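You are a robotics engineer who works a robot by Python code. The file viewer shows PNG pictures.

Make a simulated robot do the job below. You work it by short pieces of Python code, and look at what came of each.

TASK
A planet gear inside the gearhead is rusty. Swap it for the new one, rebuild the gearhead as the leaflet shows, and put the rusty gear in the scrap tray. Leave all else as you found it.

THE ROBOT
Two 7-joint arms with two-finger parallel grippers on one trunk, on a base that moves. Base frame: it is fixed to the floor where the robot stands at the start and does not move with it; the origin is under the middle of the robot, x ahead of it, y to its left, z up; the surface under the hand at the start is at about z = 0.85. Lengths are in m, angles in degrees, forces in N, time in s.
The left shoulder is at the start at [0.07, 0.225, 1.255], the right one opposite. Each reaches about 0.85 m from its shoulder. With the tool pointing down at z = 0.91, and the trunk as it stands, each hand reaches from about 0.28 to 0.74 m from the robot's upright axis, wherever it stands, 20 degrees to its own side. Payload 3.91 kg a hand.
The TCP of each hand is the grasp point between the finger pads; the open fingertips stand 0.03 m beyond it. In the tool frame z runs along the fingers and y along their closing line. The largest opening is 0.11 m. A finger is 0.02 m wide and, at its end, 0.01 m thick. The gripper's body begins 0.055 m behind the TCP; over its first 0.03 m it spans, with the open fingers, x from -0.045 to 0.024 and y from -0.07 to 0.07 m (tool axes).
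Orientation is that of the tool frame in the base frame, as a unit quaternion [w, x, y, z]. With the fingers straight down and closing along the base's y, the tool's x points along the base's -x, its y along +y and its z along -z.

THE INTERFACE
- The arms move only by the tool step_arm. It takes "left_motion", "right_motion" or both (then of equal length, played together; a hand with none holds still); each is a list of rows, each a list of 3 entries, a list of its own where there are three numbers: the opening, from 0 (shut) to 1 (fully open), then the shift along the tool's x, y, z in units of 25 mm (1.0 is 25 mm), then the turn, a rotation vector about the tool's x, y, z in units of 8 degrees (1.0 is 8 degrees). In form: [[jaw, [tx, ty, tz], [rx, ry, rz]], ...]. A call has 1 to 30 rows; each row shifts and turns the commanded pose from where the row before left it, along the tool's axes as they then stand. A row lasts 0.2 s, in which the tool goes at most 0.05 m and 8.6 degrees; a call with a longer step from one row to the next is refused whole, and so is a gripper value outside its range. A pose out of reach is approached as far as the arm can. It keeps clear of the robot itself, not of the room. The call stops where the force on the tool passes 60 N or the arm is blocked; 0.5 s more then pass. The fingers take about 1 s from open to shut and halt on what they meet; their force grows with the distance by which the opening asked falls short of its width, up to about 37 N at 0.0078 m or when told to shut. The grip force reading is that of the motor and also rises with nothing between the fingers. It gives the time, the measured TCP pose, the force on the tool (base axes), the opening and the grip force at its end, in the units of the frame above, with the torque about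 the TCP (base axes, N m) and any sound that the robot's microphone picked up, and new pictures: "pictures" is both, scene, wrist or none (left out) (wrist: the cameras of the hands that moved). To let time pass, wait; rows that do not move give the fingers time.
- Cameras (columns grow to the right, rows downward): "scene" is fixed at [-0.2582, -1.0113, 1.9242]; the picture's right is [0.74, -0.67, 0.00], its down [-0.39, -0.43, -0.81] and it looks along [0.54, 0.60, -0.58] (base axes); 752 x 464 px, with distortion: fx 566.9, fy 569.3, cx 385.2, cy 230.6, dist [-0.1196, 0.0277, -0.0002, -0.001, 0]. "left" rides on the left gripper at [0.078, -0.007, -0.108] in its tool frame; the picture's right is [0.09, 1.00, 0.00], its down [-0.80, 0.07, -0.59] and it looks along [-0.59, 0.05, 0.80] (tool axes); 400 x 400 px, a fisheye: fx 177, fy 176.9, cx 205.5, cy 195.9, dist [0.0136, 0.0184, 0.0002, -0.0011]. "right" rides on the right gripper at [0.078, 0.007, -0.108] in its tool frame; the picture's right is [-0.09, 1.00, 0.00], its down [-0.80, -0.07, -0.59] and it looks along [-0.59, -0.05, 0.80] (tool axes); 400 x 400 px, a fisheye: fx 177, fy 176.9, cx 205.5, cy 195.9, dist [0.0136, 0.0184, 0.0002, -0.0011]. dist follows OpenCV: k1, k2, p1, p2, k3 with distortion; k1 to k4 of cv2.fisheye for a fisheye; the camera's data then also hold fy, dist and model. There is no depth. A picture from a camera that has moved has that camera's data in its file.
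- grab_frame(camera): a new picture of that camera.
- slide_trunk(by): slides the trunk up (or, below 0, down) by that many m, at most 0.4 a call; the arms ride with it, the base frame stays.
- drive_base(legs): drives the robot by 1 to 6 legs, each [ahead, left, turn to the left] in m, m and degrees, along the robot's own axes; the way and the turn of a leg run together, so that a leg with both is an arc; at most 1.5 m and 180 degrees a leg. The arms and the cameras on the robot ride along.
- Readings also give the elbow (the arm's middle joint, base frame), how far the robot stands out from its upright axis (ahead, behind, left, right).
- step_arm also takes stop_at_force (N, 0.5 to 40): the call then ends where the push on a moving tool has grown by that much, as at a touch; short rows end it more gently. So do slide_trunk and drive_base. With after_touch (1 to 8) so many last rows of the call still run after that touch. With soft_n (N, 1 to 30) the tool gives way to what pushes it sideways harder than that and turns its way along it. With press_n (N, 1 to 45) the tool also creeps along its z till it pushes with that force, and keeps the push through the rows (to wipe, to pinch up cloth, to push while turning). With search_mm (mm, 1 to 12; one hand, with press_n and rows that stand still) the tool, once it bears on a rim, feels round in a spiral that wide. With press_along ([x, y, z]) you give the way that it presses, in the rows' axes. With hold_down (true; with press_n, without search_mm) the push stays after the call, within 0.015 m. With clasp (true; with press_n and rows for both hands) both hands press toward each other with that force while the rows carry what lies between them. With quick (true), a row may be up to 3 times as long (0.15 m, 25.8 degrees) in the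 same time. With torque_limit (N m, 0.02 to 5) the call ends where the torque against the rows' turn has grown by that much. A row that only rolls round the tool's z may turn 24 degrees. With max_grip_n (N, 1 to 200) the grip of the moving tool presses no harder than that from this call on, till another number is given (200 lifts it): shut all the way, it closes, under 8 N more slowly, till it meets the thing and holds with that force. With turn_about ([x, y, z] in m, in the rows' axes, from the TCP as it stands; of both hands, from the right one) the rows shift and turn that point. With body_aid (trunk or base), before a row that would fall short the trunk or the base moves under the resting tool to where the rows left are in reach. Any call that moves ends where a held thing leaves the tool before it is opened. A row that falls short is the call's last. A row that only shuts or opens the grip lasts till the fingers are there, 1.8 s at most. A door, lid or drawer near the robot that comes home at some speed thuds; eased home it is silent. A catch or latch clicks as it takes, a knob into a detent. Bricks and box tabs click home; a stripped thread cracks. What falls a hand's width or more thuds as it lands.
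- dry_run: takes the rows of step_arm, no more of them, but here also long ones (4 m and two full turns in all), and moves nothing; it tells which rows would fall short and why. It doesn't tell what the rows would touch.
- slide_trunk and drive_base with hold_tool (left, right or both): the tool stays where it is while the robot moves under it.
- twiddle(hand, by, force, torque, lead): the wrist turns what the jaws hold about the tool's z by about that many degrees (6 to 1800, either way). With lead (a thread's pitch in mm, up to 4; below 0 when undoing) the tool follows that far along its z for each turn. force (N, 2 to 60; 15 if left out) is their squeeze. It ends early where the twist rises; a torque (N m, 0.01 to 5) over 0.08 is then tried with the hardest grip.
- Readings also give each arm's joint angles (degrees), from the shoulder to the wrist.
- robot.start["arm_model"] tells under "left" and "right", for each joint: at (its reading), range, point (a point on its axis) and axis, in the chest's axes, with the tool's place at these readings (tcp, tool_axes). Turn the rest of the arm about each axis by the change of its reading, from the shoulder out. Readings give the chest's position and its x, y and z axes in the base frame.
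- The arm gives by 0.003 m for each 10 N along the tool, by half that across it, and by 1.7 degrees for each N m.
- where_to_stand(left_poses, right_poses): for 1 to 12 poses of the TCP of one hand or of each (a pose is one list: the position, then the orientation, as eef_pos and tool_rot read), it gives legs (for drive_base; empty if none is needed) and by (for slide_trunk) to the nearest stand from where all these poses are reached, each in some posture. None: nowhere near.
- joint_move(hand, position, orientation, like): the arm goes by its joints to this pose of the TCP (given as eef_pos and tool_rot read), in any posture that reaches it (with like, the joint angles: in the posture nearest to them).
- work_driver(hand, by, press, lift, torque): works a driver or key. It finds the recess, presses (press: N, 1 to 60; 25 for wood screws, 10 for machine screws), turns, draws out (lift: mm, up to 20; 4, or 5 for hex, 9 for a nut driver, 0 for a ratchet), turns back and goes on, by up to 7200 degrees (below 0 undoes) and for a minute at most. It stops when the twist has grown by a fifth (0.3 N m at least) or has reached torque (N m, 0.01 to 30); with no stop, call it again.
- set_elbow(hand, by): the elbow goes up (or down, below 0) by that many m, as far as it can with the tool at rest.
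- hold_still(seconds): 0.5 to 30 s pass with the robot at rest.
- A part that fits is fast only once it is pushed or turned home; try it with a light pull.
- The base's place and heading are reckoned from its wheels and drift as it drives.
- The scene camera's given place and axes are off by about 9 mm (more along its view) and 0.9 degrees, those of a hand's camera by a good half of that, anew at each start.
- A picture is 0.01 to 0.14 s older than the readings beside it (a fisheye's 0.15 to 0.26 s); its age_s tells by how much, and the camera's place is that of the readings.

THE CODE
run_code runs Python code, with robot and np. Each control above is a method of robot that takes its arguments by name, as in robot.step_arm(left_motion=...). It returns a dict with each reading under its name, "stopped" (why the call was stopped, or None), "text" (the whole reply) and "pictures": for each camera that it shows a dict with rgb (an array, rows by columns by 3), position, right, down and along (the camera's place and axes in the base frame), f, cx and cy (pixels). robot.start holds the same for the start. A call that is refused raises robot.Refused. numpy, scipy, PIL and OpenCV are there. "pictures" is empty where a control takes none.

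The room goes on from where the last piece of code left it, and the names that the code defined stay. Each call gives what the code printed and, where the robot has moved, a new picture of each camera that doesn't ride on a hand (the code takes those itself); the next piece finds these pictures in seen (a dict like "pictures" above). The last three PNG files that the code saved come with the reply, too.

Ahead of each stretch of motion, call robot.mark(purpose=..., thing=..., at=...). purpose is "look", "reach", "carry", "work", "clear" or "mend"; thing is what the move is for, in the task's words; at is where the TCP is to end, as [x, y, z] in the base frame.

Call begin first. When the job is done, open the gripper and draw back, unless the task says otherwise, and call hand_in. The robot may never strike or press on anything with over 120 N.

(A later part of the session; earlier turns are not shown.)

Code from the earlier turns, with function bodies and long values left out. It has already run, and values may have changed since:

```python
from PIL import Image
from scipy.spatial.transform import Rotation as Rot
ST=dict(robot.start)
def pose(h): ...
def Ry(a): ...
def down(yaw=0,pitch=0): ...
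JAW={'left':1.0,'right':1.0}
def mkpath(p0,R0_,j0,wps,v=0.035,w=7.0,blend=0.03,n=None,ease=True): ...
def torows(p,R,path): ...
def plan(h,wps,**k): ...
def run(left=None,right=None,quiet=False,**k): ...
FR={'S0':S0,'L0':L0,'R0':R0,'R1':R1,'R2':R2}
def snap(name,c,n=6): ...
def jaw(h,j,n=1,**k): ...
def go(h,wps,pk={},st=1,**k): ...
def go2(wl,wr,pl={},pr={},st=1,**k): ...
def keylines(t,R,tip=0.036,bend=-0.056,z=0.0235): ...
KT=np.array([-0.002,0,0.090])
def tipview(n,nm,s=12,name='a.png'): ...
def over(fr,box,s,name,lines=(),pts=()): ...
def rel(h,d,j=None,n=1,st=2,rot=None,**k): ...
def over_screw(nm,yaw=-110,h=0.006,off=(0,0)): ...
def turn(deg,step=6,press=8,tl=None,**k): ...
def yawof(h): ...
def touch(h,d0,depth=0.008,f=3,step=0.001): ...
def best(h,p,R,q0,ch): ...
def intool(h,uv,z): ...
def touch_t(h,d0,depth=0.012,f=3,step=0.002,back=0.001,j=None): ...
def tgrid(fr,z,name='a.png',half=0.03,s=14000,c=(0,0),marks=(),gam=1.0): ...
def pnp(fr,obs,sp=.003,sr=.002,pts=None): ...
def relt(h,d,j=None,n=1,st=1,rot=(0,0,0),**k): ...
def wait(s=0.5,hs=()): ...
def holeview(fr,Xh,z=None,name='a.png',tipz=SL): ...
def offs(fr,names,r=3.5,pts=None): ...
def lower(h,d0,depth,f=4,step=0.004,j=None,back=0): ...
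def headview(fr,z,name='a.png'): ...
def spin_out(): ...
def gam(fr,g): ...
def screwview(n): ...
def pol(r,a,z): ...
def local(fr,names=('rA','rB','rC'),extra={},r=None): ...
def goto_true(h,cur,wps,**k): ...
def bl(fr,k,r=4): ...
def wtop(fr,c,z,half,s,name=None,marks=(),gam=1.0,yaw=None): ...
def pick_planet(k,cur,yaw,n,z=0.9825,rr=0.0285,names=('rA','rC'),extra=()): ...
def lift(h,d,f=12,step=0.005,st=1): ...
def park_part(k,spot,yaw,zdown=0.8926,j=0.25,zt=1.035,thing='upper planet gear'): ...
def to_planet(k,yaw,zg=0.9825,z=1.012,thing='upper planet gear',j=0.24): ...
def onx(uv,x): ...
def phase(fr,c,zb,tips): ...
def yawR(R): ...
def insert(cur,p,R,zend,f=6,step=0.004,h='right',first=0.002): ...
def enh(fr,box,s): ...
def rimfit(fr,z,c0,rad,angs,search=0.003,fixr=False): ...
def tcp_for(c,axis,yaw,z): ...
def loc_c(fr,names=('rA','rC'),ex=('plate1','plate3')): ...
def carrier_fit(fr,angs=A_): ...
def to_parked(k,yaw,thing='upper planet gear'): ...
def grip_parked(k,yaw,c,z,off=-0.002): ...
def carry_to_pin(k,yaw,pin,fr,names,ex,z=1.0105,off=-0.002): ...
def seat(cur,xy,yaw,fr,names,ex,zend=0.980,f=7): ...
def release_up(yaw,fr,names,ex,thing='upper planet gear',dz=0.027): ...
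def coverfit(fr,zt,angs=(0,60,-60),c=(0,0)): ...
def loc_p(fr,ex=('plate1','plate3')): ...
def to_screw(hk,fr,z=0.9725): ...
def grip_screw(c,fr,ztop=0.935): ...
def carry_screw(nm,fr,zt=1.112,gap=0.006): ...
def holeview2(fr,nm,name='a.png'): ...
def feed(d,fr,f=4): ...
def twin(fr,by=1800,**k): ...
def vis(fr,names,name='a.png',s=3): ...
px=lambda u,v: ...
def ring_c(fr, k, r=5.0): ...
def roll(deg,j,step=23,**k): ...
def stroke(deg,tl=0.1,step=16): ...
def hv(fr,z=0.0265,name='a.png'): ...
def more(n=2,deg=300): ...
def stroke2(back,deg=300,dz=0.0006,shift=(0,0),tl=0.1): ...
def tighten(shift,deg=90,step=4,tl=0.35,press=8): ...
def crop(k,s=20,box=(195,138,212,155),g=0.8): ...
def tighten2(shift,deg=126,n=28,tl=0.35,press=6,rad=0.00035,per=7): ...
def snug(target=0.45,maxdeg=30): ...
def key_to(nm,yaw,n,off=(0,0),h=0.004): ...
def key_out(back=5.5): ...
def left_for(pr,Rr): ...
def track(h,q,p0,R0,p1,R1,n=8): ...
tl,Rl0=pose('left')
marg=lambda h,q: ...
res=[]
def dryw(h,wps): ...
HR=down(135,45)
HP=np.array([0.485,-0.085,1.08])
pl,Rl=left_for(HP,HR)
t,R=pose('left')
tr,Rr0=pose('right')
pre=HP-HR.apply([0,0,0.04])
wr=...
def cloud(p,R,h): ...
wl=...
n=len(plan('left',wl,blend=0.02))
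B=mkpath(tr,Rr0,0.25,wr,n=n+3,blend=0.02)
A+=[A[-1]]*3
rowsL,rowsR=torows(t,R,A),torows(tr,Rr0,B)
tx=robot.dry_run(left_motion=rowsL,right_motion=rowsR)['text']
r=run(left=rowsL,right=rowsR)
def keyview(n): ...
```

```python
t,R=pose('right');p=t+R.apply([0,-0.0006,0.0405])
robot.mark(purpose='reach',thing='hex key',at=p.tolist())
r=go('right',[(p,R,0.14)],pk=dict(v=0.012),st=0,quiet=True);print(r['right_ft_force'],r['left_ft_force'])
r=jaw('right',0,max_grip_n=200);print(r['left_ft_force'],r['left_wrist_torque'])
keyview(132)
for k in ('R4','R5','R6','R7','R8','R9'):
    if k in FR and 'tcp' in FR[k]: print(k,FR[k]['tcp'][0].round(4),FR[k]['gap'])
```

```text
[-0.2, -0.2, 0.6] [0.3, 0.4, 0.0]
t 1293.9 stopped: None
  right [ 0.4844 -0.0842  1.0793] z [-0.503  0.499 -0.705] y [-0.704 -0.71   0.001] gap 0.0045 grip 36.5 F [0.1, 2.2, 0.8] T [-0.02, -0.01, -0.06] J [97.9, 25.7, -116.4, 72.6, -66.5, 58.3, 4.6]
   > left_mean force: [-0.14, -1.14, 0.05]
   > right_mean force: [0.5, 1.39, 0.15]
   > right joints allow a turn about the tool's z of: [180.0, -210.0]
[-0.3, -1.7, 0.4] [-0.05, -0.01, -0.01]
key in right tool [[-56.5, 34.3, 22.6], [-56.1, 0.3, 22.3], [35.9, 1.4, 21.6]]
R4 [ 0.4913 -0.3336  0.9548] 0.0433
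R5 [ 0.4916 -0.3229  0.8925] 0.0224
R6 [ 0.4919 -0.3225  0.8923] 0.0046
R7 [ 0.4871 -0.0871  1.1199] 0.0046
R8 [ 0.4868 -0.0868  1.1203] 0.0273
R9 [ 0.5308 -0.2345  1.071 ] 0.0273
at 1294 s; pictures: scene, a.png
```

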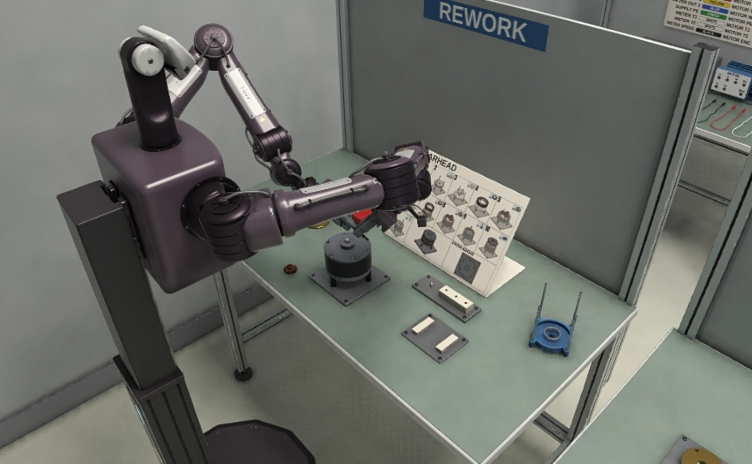

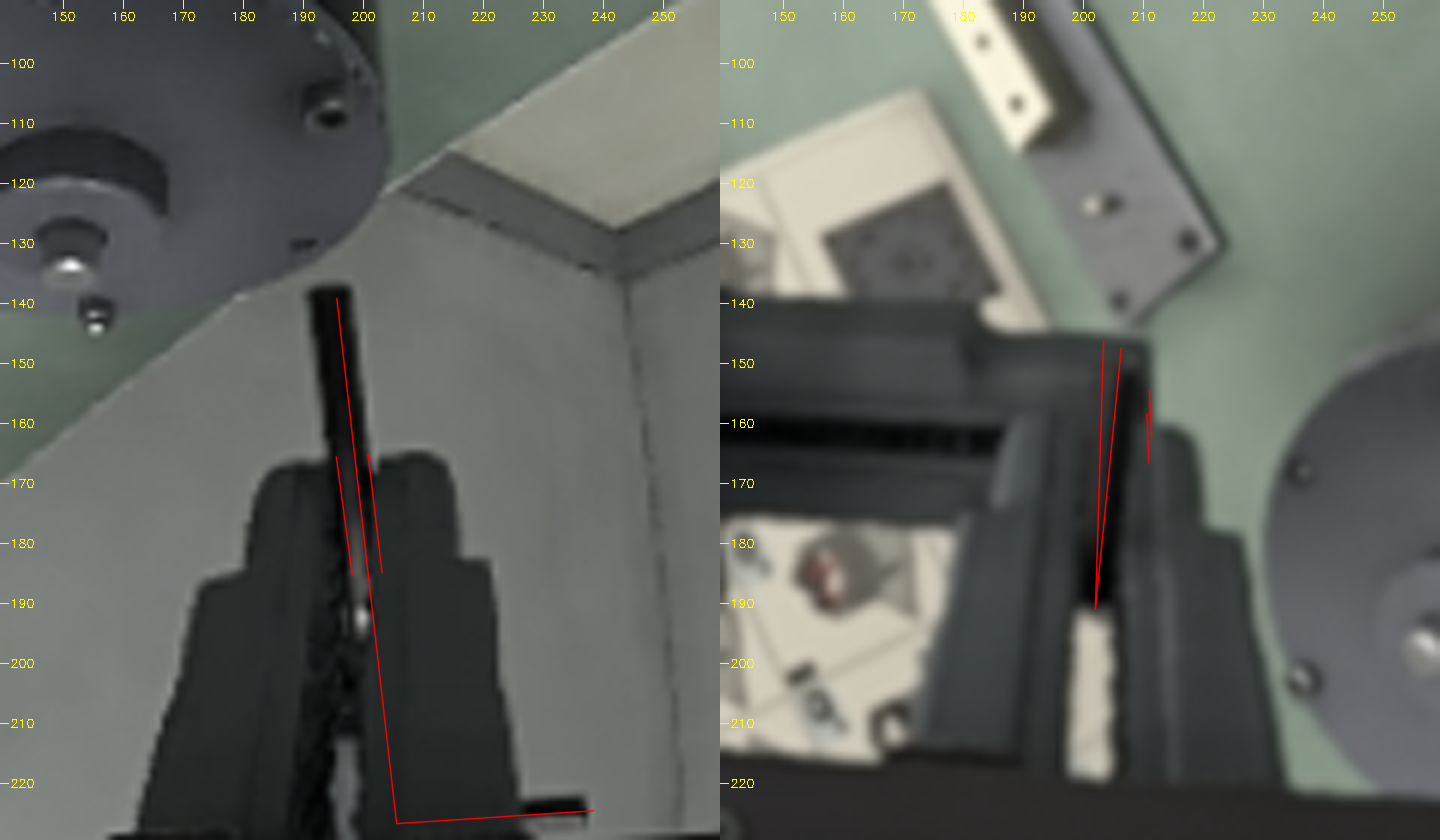

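```python
c=np.array([0.378,0.138])
FR['R99']['true']=pnp('R99',{**{k:ring_c('R99',k,3.5) for k in ('cA','cB','cC','hA','hC')},**{k:bl('R99',k) for k in ('plate3','plate4')}},sp=.003,sr=.004)
ims=[np.vstack([wtop(fr,c,0.8705,0.03,7000,marks=[(c[0],c[1],0.009)],gam=.7),wtop(fr,c,0.8575,0.03,7000,marks=[(c[0],c[1],0.02)],gam=.7)]) for fr in ('R99','R96','R86')]
Image.fromarray(np.hstack(ims)).save('a.png')
c=np.array([0.70,0.23])
Image.fromarray(np.hstack([wtop(fr,c,0.885,0.12,2800,gam=.8) for fr in ('R107','R91')])).save('b.png')
Image.fromarray(np.hstack([np.array(Image.fromarray(FR[k]['rgb'][100:240,140:260]).resize((600,700),Image.BICUBIC)) for k in ('R132','R6')])).save('c.png')
```

```text
R99 d(mm,mrad) [-0.4 -0.4  0.1 -0.3 -0.8 -3.4] res [-0.   0.2  0.1 -0.1 -0.3  0.1 -0.1  0.2  0.2 -0.2 -0.  -0.2  0.1  0.1]
at 1294 s; pictures: a.png, b.png, c.png
```

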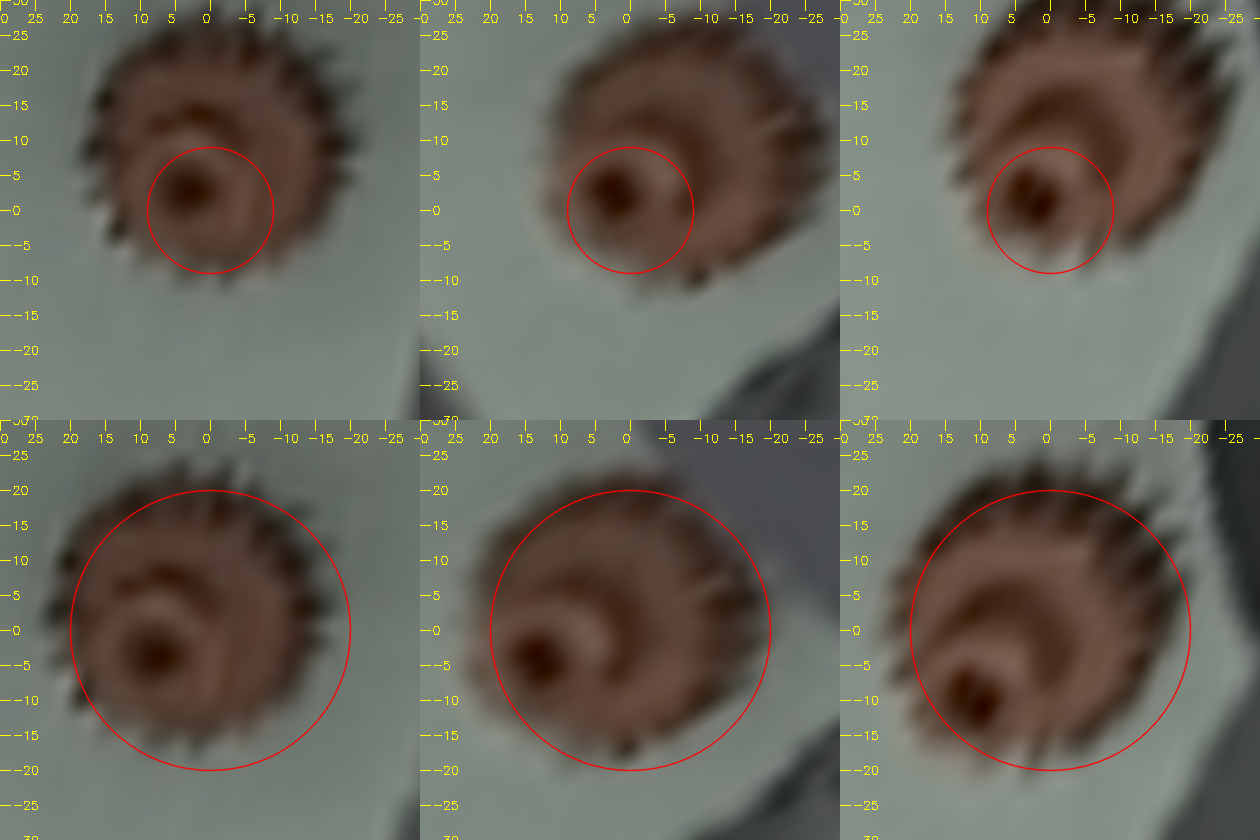

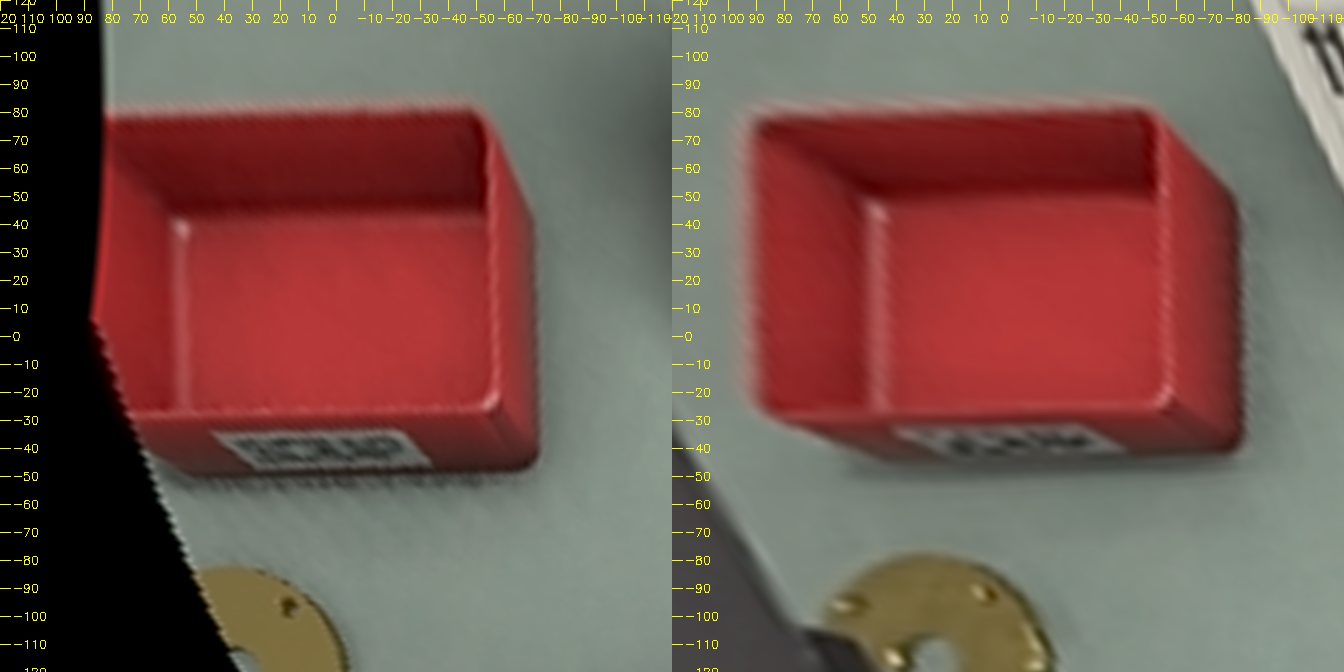

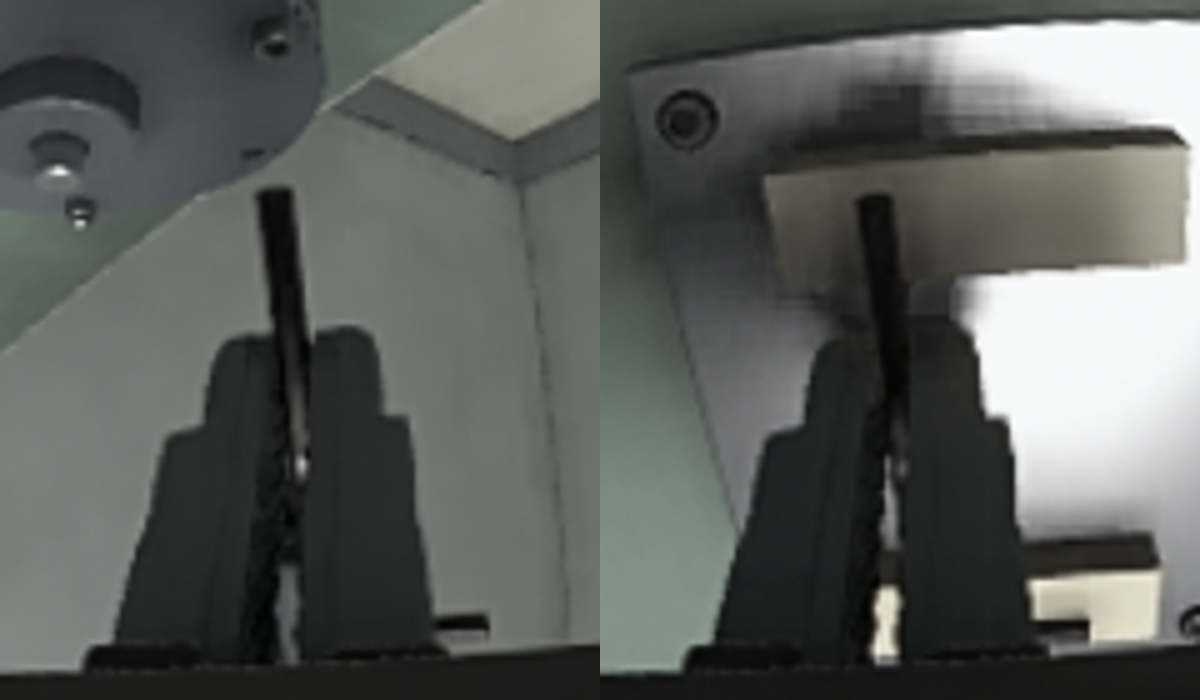

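```python
RU=np.array([0.380,0.1405]);tl,Rl0=pose('left');back=tl-Rl0.apply([0,0,0.05])
for yw in (45,70,90,110):
    print(yw,dryw('left',[(back,Rl0),(np.r_[RU,1.06],down(yw)),(np.r_[RU,0.893],down(yw)),(np.r_[RU,0.96],down(yw)),([0.55,0.21,0.96],down(yw)),([0.715,0.24,0.955],down(yw)),([0.715,0.24,0.896],down(yw))]))
tr,Rr0=pose('right')
print(dryw('right',[([0.50,-0.2,1.06],down(180,20)),([0.492,-0.31,0.99],down(250)),([0.4918,-0.322,0.892],down(271.3))]))
```

```text
45 left hand would fall short: row 6, 7 (row 6: joint 3, 7 at its end (1 is at the shoulder); short by 0.082 m and 0.0 degrees; the last pose is in reach with the trunk moved by -0.15 m; with body_aid the robot looks for a place from which the rows are in reach)
70 left hand would fall short: row 6, 7 (row 6: joint 3 at its end (1 is at the shoulder); short by 0.048 m and 0.0 degrees; the last pose is in reach with the trunk moved by -0.15 m; with body_aid the robot looks for a place from which the rows are in reach)
90 left hand would fall short: row 6, 7 (row 6: joint 3 at its end (1 is at the shoulder); short by 0.048 m and 0.0 degrees; the last pose is in reach with the trunk moved by -0.15 m; with body_aid the robot looks for a place from which the rows are in reach)
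110 left hand would fall short: row 6, 7 (row 6: joint 3 at its end (1 is at the shoulder); short by 0.049 m and 0.0 degrees; the last pose is in reach with the trunk moved by -0.15 m; with body_aid the robot looks for a place from which the rows are in reach)
every row is in reach
at 1294 s; pictures: scene
```

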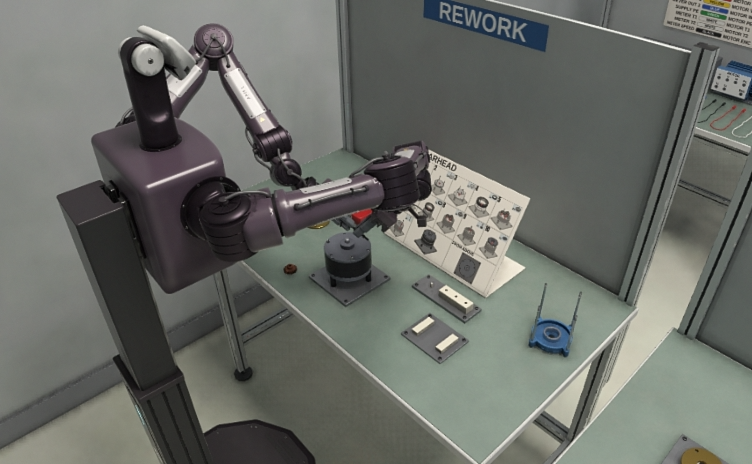

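```python
for yw in (70,90,130,180):
    for pit in (12,18,25):
        Rt=Ry(-pit)*down(yw);hub=np.array([0.712,0.24,0.878]);p=hub-Rt.apply([0,0,0.0222])
        print(yw,pit,dryw('left',[(back,Rl0),(np.r_[RU,1.06],down(min(yw,110))),(np.r_[RU,0.893],down(yw)),(np.r_[RU,0.96],down(yw)),([0.55,0.21,0.97],Ry(-pit/2)*down(yw)),(p+[0,0,0.05],Rt),(p,Rt)])[:130])
```

```text
70 12 left hand would fall short: row 7 (row 7: joint 3 at its end (1 is at the shoulder); short by 0.011 m and 0.0 degrees; another pos
70 18 every row is in reach
70 25 every row is in reach
90 12 left hand would fall short: row 7 (row 7: joint 3 at its end (1 is at the shoulder); short by 0.013 m and 0.0 degrees; another pos
90 18 every row is in reach
90 25 every row is in reach
130 12 left hand would fall short: row 7 (row 7: joint 3 at its end (1 is at the shoulder); short by 0.01 m and 0.0 degrees; another post
130 18 every row is in reach
130 25 every row is in reach
180 12 left hand would fall short: row 7 (row 7: joint 3 at its end (1 is at the shoulder); short by 0.013 m and 0.0 degrees; another pos
180 18 every row is in reach
180 25 every row is in reach
at 1294 s; pictures: scene
```

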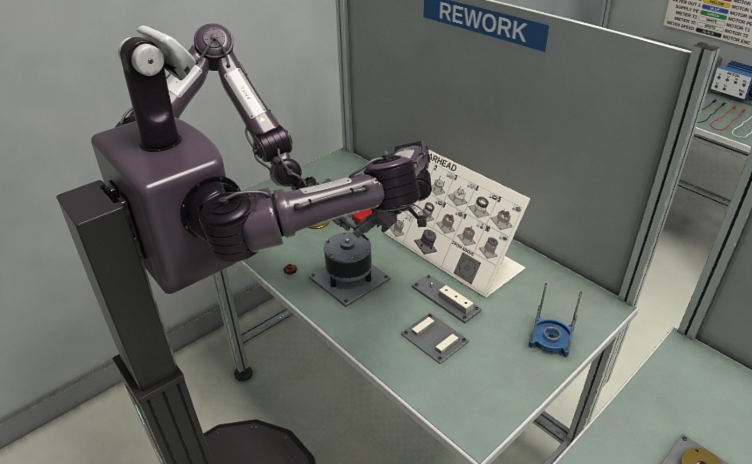

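```python
RT=Ry(-19)*down(180)
FT=np.r_[RU,0.8645]     # fingertip middle at the pick
PR=FT-RT.apply([0,0,0.03]);PD=np.array([0.714,0.24,0.8645+0.004])-RT.apply([0,0,0.03])
print(PR,PD,dryw('left',[(back,Rl0),(np.array([0.38,0.12,1.08]),down(120)),(PR+[0,0,0.06],RT),(PR,RT),(PR+[0,0,0.07],RT),(PD+[0,0,0.06],RT),(PD,RT)]))
wl=[(tl-Rl0.apply([0,0,0.055]),Rl0,0.25),([0.385,0.11,1.10],Ry(-10)*down(125),0.3),([PR[0],PR[1],1.0],RT,0.32),(PR+[0,0,0.03],RT,0.32)]
KR2=down(271.3);KP=np.array([0.4918,-0.3232,0.8925])
wr=[(tr+Rr0.apply([0.012,0,-0.004]),Rr0,0),([0.50,-0.20,1.06],down(180,20),0),([KP[0],KP[1]+0.005,0.99],down(262),0),(KP+[0,0,0.018],KR2,0)]
a=mkpath(tl,Rl0,0.25,wl,blend=0.025);b=mkpath(tr,Rr0,0,wr,blend=0.03);print(len(a),len(b))
N=28;A=mkpath(tl,Rl0,0.25,wl,blend=0.025,n=N);B=[(tr,Rr0,0)]*2+mkpath(tr,Rr0,0,wr,blend=0.03,n=N-2)
rowsL,rowsR=torows(tl,Rl0,A),torows(tr,Rr0,B)
print(max(np.linalg.norm(x[2])*8 for x in rowsR),max(np.linalg.norm(x[2])*8 for x in rowsL))
print([round(float(np.min(np.linalg.norm(cloud(*a[:2],'l')[:,None]-cloud(*b[:2],'r')[None],axis=2))),3) for a,b in zip(A,B)])
print([(b[0]+b[1].apply([[0.037,0,0.0235],[-0.055,0,0.0235],[-0.055,0.034,0.0235]]))[:,2].min().round(3) for b in B])
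print(robot.dry_run(left_motion=rowsL,right_motion=rowsR)['text'])
```

```text
[0.37023296 0.1405     0.89286556] [0.70423296 0.24       0.89686556] every row is in reach
26 24
6.1642101320150875 6.227093813874603
[0.044, 0.071, 0.096, 0.114, 0.125, 0.132, 0.141, 0.15, 0.161, 0.161, 0.156, 0.158, 0.169, 0.182, 0.195, 0.206, 0.214, 0.227, 0.244, 0.257, 0.265, 0.277, 0.292, 0.297, 0.302, 0.304, 0.305, 0.305]
[np.float64(1.036), np.float64(1.036), np.float64(1.031), np.float64(1.03), np.float64(1.029), np.float64(1.028), np.float64(1.027), np.float64(1.027), np.float64(1.026), np.float64(1.026), np.float64(1.025), np.float64(1.021), np.float64(1.017), np.float64(1.012), np.float64(1.008), np.float64(1.004), np.float64(0.999), np.float64(0.995), np.float64(0.991), np.float64(0.987), np.float64(0.982), np.float64(0.978), np.float64(0.974), np.float64(0.969), np.float64(0.955), np.float64(0.927), np.float64(0.901), np.float64(0.887)]
every row is in reach
at 1294 s; pictures: scene
```

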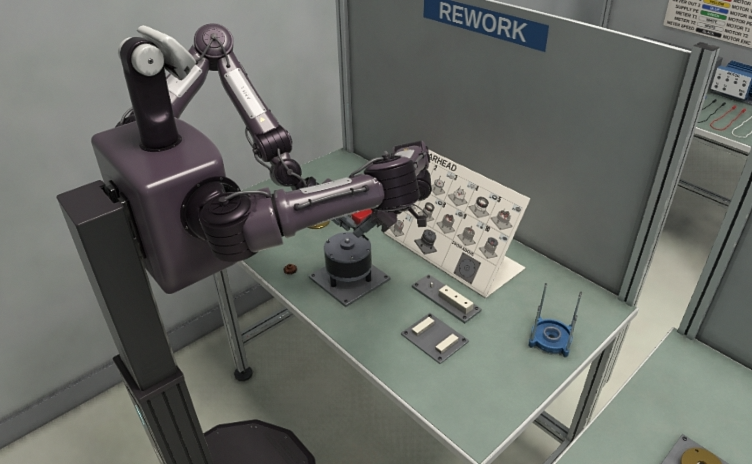

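```python
wl[-1]=(PR+[0,0,0.06],RT,0.32);wr[-1]=(KP+[0,0,0.045],KR2,0)
N=27;A=mkpath(tl,Rl0,0.22,wl,blend=0.025,n=N);B=[(tr,Rr0,0)]*2+mkpath(tr,Rr0,0,wr,blend=0.03,n=N-2)
A+=[(PR+[0,0,z],RT,0.32) for z in (0.047,0.036,0.028)];B+=[(KP+[0,0,z],KR2,0) for z in (0.033,0.022,0.014)]
robot.mark(purpose='clear',thing='hex key',at=(tl-Rl0.apply([0,0,0.055])).tolist())
r=jaw('left',0.22,quiet=True);print(ST['left_finger_gap'],ST['right_finger_gap'])
rowsL,rowsR=torows(tl,Rl0,A),torows(tr,Rr0,B)
robot.mark(purpose='carry',thing='hex key',at=KP.tolist())
r=run(left=rowsL,right=rowsR);wait()
snap('R133','right',12);snap('L133','left',12)
Image.fromarray(np.hstack([np.array(Image.fromarray(FR[k]['rgb'][80:250,110:290]).resize((720,680),Image.BICUBIC)) for k in ('R133','R6')])).save('a.png')
for fr in ('R133','R6'):
    o=pnp(fr,{k:bl(fr,k,5) for k in (('kp1','kp2') if fr=='R6' else ('kp1','kp2'))});FR[fr]['true']=o;print(o[0].round(4),yawR(o[1]))
FR['L133']['true']=FR['L133']['tcp']
Image.fromarray(np.hstack([wtop('L133',RU,0.8705,0.03,10000,marks=[(RU[0],RU[1],0.009)],gam=.7),np.array(Image.fromarray(FR['L133']['rgb'][80:230,130:280]).resize((600,600),Image.BICUBIC))])).save('b.png')
```

```text
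0.0243 0.0045
t 1301.9 stopped: None
  left [0.3709 0.1393 0.9217] z [ 0.326  0.007 -0.946] y [ 0.005 -1.    -0.005] gap 0.0346 grip 0.1 F [0.3, -0.3, -0.6] T [-0.01, 0.01, 0.0] J [87.4, 36.3, -127.5, 121.0, -51.8, -39.7, -13.0]
  right [ 0.4913 -0.3241  0.9054] z [ 0.004  0.001 -1.   ] y [1.    0.023 0.004] gap 0.0045 grip 36.5 F [0.8, -0.1, -0.1] T [-0.03, -0.01, 0.01] J [91.0, 47.6, -127.7, 84.7, -52.8, 3.6, -143.0]
   > left joints allow a turn about the tool's z of: [170.0, -200.0]
   > right joints allow a turn about the tool's z of: [330.0, -30.0]
R133 d(mm,mrad) [ 0.3 -0.3  0.4 -0.   0.1  0.6] res [ 0.   0.1  0.  -0.1]
[ 0.4917 -0.3244  0.9058] -88.67
R6 d(mm,mrad) [ 0.6 -1.1 -1.8 -0.  -0.2 -0.8] res [ 0.  -0.1 -0.   0.1]
[ 0.4925 -0.3236  0.8905] -88.43
at 1302 s; pictures: scene, a.png, b.png
```

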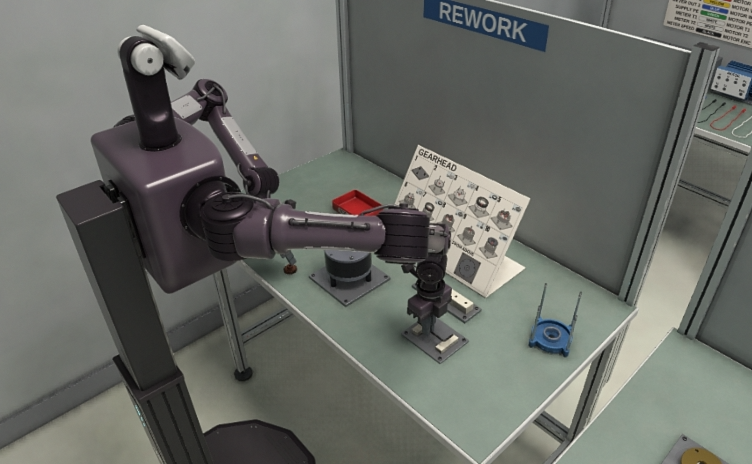

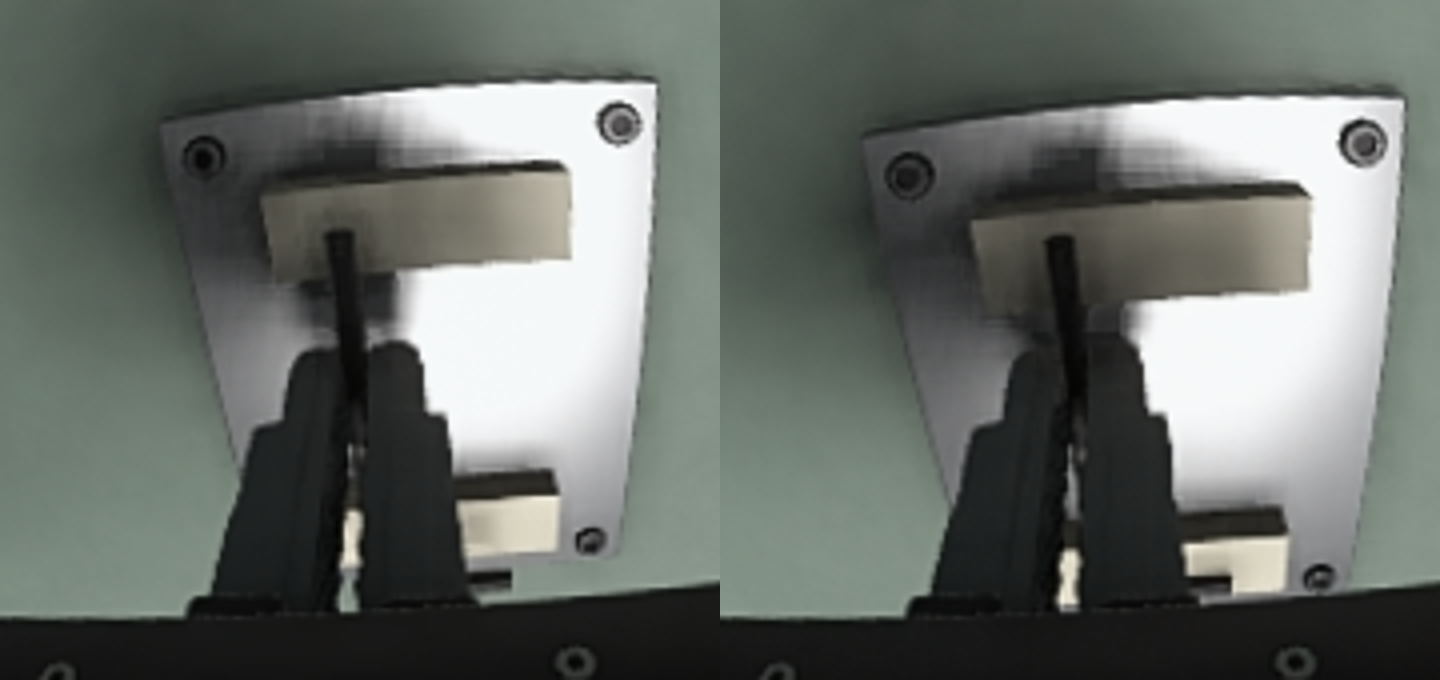

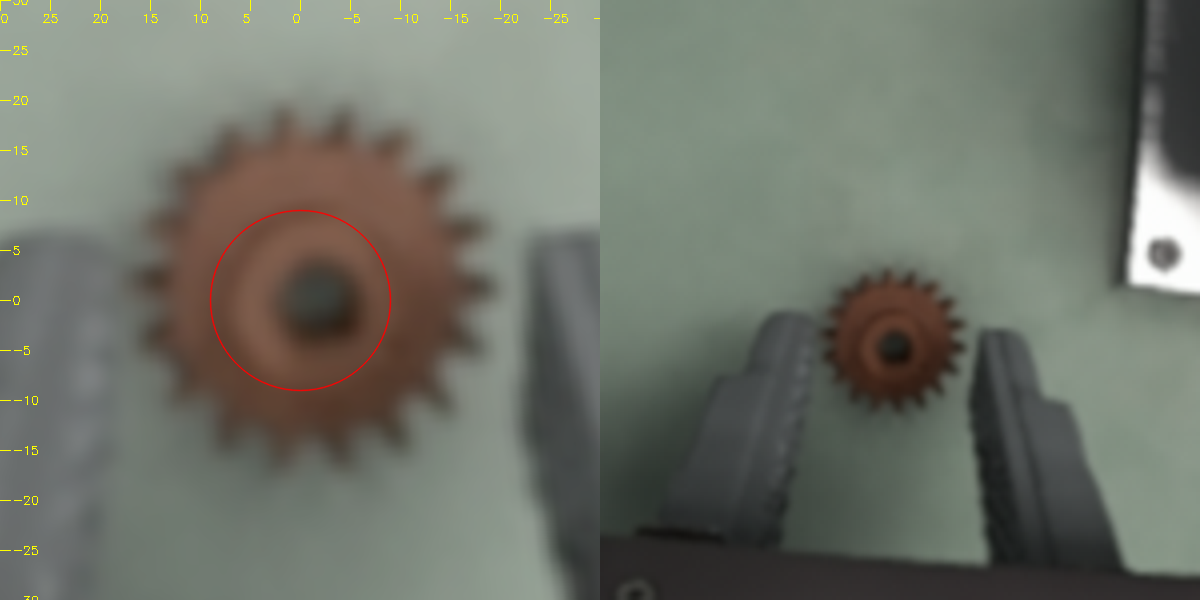

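```python
t,R=pose('right')
r=lower('right',R.inv().apply([0.0006,0,-0.004]),0.016,f=3,step=0.003);z=pose('right')[0][2];print(z)
assert r['stopped'] and 0.888<z<0.896
t,R=pose('right')
robot.mark(purpose='clear',thing='hex key',at=[t[0],t[1],0.95])
r=jaw('right',0.2,quiet=True)
r=go('right',[(t+[0,0,0.05],R,0.3)],pk=dict(v=0.018),st=0,quiet=True);wait()
snap('R134','right',12)
Image.fromarray(np.hstack([np.array(Image.fromarray(FR[k]['rgb'][60:230,110:290]).resize((720,680),Image.BICUBIC)) for k in ('R134','R4')])).save('a.png')
```

```text
t 1304.2 stopped: stopped in row 6 (right hand): the force on the tool changed by as much as was asked; the commanded pose now lies on the row's line, as far along as the tool got
  right [ 0.4919 -0.3225  0.8932] z [ 0.003  0.    -1.   ] y [1.    0.023 0.003] gap 0.0045 grip 37.2 F [-0.5, -0.4, 0.6] T [-0.06, 0.05, -0.02] J [88.9, 46.3, -127.7, 82.6, -51.3, 3.6, -143.3]
   > right joints allow a turn about the tool's z of: [340.0, -30.0]
   > stopped in row 6 (right hand): the force on the tool changed by as much as was asked; the commanded pose now lies on the row's line, as far along as the tool got
0.8932
at 1307 s; pictures: scene, a.png
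```

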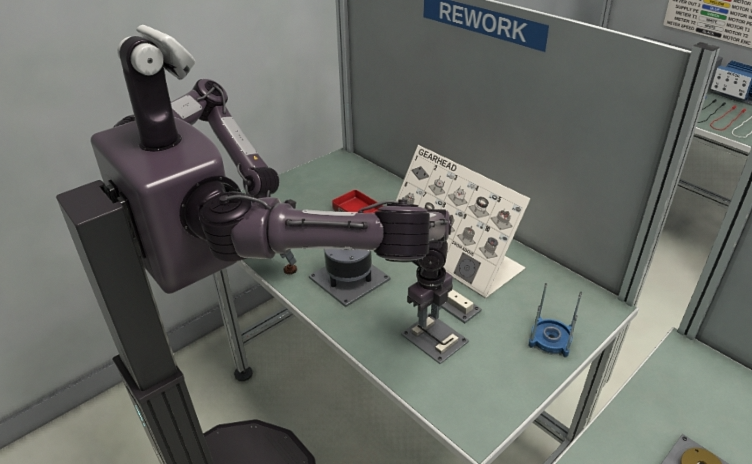

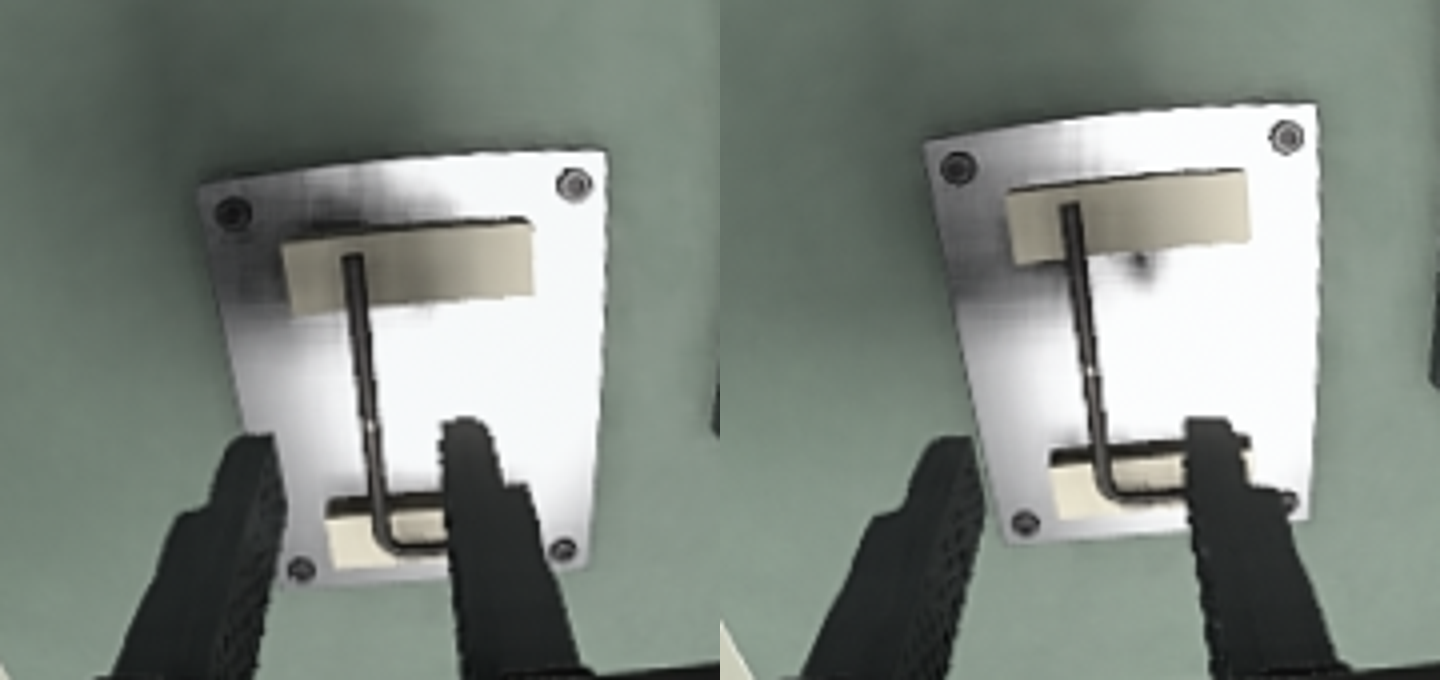

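```python
tr,Rr=pose('right');p=PR+[0,-0.0018,0]
robot.mark(purpose='reach',thing='rusty gear',at=p.tolist())
r=go2([(p+[0,0,0.012],RT,0.27),(p,RT,0.25)],[([0.465,-0.325,1.07],Rr,0.8)],pl=dict(v=0.008,blend=0.004),pr=dict(v=0.035),st=0)
r=jaw('left',0,max_grip_n=30);print(ST['left_finger_gap'])
snap('L135','left',10);Image.fromarray(FR['L135']['rgb'][80:230,130:280]).resize((750,750),Image.BICUBIC).save('a.png')
```

```text
t 1310.1 stopped: None
  left [0.3691 0.1398 0.8932] z [ 0.326  0.002 -0.946] y [ 0.002 -1.    -0.002] gap 0.0276 grip 0.0 F [-0.1, -1.0, 1.5] T [0.02, -0.02, 0.01] J [80.4, 37.0, -126.1, 116.1, -47.0, -42.6, -20.1]
  right [ 0.4634 -0.3229  1.0698] z [ 0.004 -0.001 -1.   ] y [1.    0.02  0.004] gap 0.0882 grip 0.0 F [-0.7, 0.5, 0.7] T [0.03, 0.04, 0.02] J [111.4, 60.3, -121.4, 104.0, -74.9, 6.7, -139.5]
   > left joints allow a turn about the tool's z of: [160.0, -360.0]
   > right joints allow a turn about the tool's z of: [310.0, -30.0]
t 1311.3 stopped: None
  left [0.3694 0.1395 0.8937] z [ 0.327 -0.001 -0.945] y [ 0.004 -1.     0.003] gap 0.0171 grip 25.8 F [-1.5, -0.3, 4.7] T [-0.06, 0.06, 0.05] J [80.5, 37.4, -126.2, 116.4, -46.4, -42.7, -20.6]
   > left_mean force: [-0.61, 0.22, 3.3]
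   > right_mean force: [-0.07, 0.26, -0.08]
   > left joints allow a turn about the tool's z of: [160.0, -360.0]
0.0171
at 1311 s; pictures: scene, a.png
```

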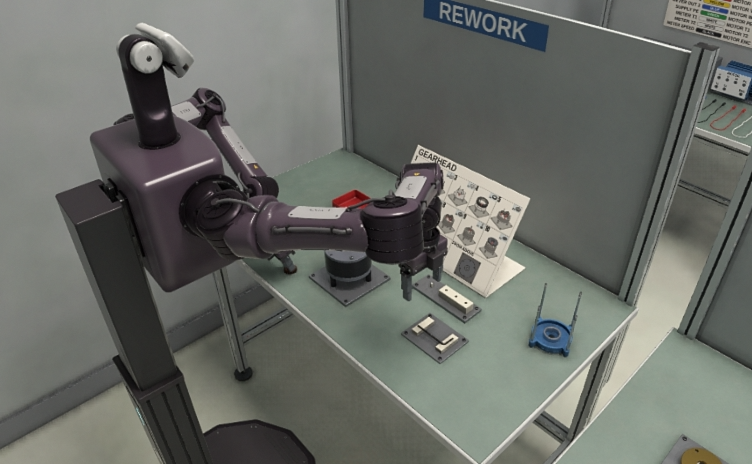

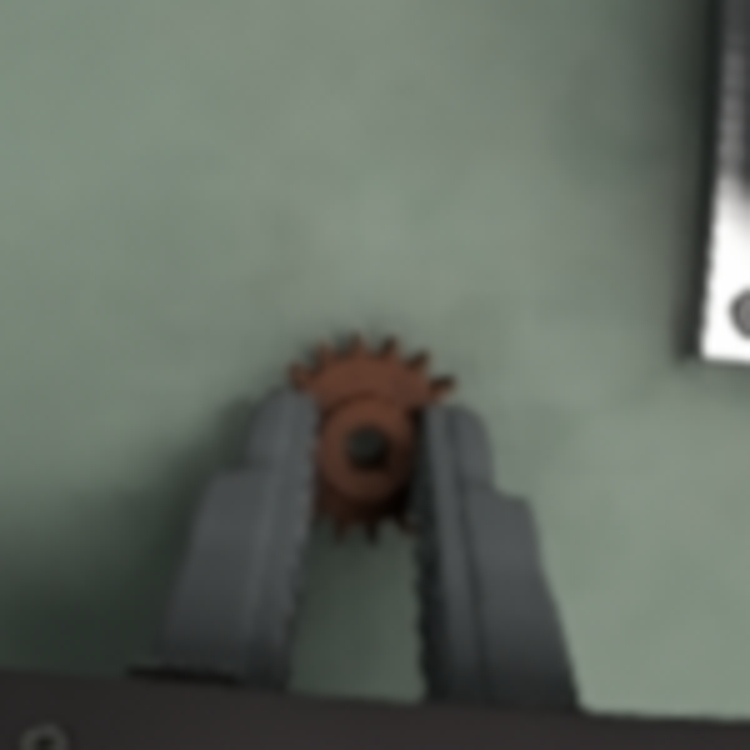

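```python
t,R=pose('left');PD=np.array([0.708,0.243,0.897])
wl=[(t+[0.003,0.005,0.07],RT,0),([0.50,0.20,0.97],RT,0),(PD+[0,0,0.068],RT,0),(PD+[0,0,0.04],RT,0)]
print(dryw('left',[(w[0],w[1]) for w in wl]+[(PD-[0,0,0.005],RT)]))
robot.mark(purpose='carry',thing='rusty gear',at=PD.tolist())
r=go('left',wl,pk=dict(blend=0.025,v=0.035),st=0);wait()
snap('L136','left',10);FR['L136']['true']=FR['L136']['tcp'];t,R=pose('left');g=t+R.apply([0,0,0.03])
Image.fromarray(np.hstack([wtop('L136',[0.727,0.247],0.885,0.10,3500,marks=[(g[0],g[1],0.02)],gam=.8),np.array(Image.fromarray(FR['L136']['rgb'][0:260,70:330]).resize((700,700),Image.BICUBIC))])).save('a.png')
```

```text
every row is in reach
t 1314.9 stopped: None
  left [0.7091 0.2434 0.9342] z [ 0.326 -0.003 -0.946] y [-0.006 -1.     0.001] gap 0.0171 grip 25.1 F [0.1, 0.9, -0.7] T [0.0, 0.04, 0.03] J [82.2, 17.4, -120.1, 38.6, -45.2, 10.0, -57.8]
   > left joints allow a turn about the tool's z of: [130.0, -360.0]
at 1315 s; pictures: scene, a.png
```

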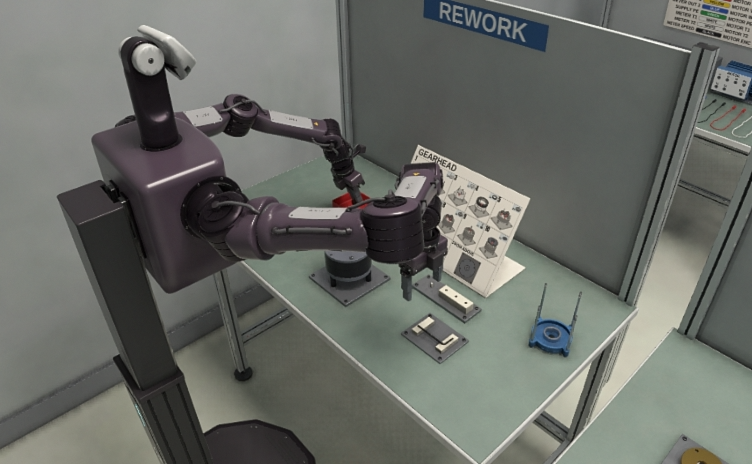

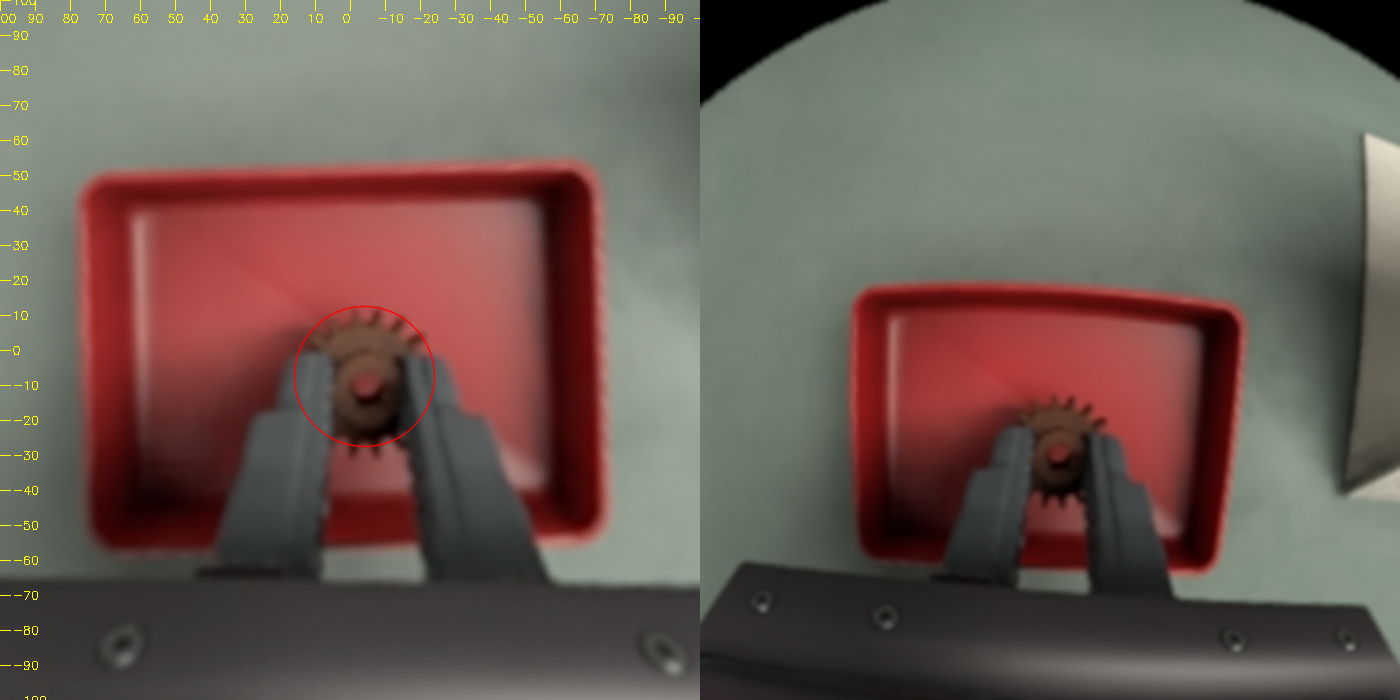

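```python
t,R=pose('left')
r=lower('left',R.inv().apply([0,0,-0.005]),0.045,f=3,step=0.005);z=pose('left')[0][2];print(z)
assert r['stopped'] and 0.890<z<0.904
t,R=pose('left')
robot.mark(purpose='clear',thing='rusty gear',at=[0.58,0.25,1.08])
r=jaw('left',0.3,max_grip_n=200,quiet=True)
r=go('left',[(t+[-0.003,0,0.075],R,0.4),([0.58,0.25,1.08],R,0.8)],pk=dict(v=0.03,blend=0.025),st=0);wait()
snap('L137','left',10);snap('R137','right',10);snap('S137','scene',8)
Image.fromarray(np.hstack([np.array(Image.fromarray(FR[k]['rgb']).resize((800,800),Image.BICUBIC)) for k in ('L137','R137')])).save('a.png')
S0=robot.start['pictures']['scene']['rgb'] if 'scene' in robot.start.get('pictures',{}) else FR['S0']['rgb']
Image.fromarray(np.vstack([np.array(Image.fromarray(im[140:400,260:640]).resize((1140,780),Image.BICUBIC)) for im in (FR['S137']['rgb'],S0)])).save('b.png')
```

```text
t 1317.8 stopped: stopped in row 9 (left hand): the force on the tool changed by as much as was asked; the commanded pose now lies on the row's line, as far along as the tool got
  left [0.7111 0.241  0.8973] z [ 0.326 -0.003 -0.946] y [-0.006 -1.     0.001] gap 0.0171 grip 25.2 F [0.8, 0.2, -1.4] T [0.0, 0.0, 0.03] J [76.2, 11.5, -122.0, 26.9, -42.0, 13.9, -59.1]
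   > left joints allow a turn about the tool's z of: [130.0, -280.0]
   > stopped in row 9 (left hand): the force on the tool changed by as much as was asked; the commanded pose now lies on the row's line, as far along as the tool got
0.8973
t 1321.1 stopped: None
  left [0.5797 0.2498 1.0794] z [ 0.329  0.004 -0.944] y [ 0.001 -1.    -0.004] gap 0.0882 grip 0.0 F [-0.5, -0.2, 0.8] T [-0.01, 0.01, 0.04] J [105.2, 47.7, -114.3, 95.5, -63.0, -5.5, -42.9]
   > left joints allow a turn about the tool's z of: [140.0, -220.0]
at 1322 s; pictures: scene, a.png, b.png
```

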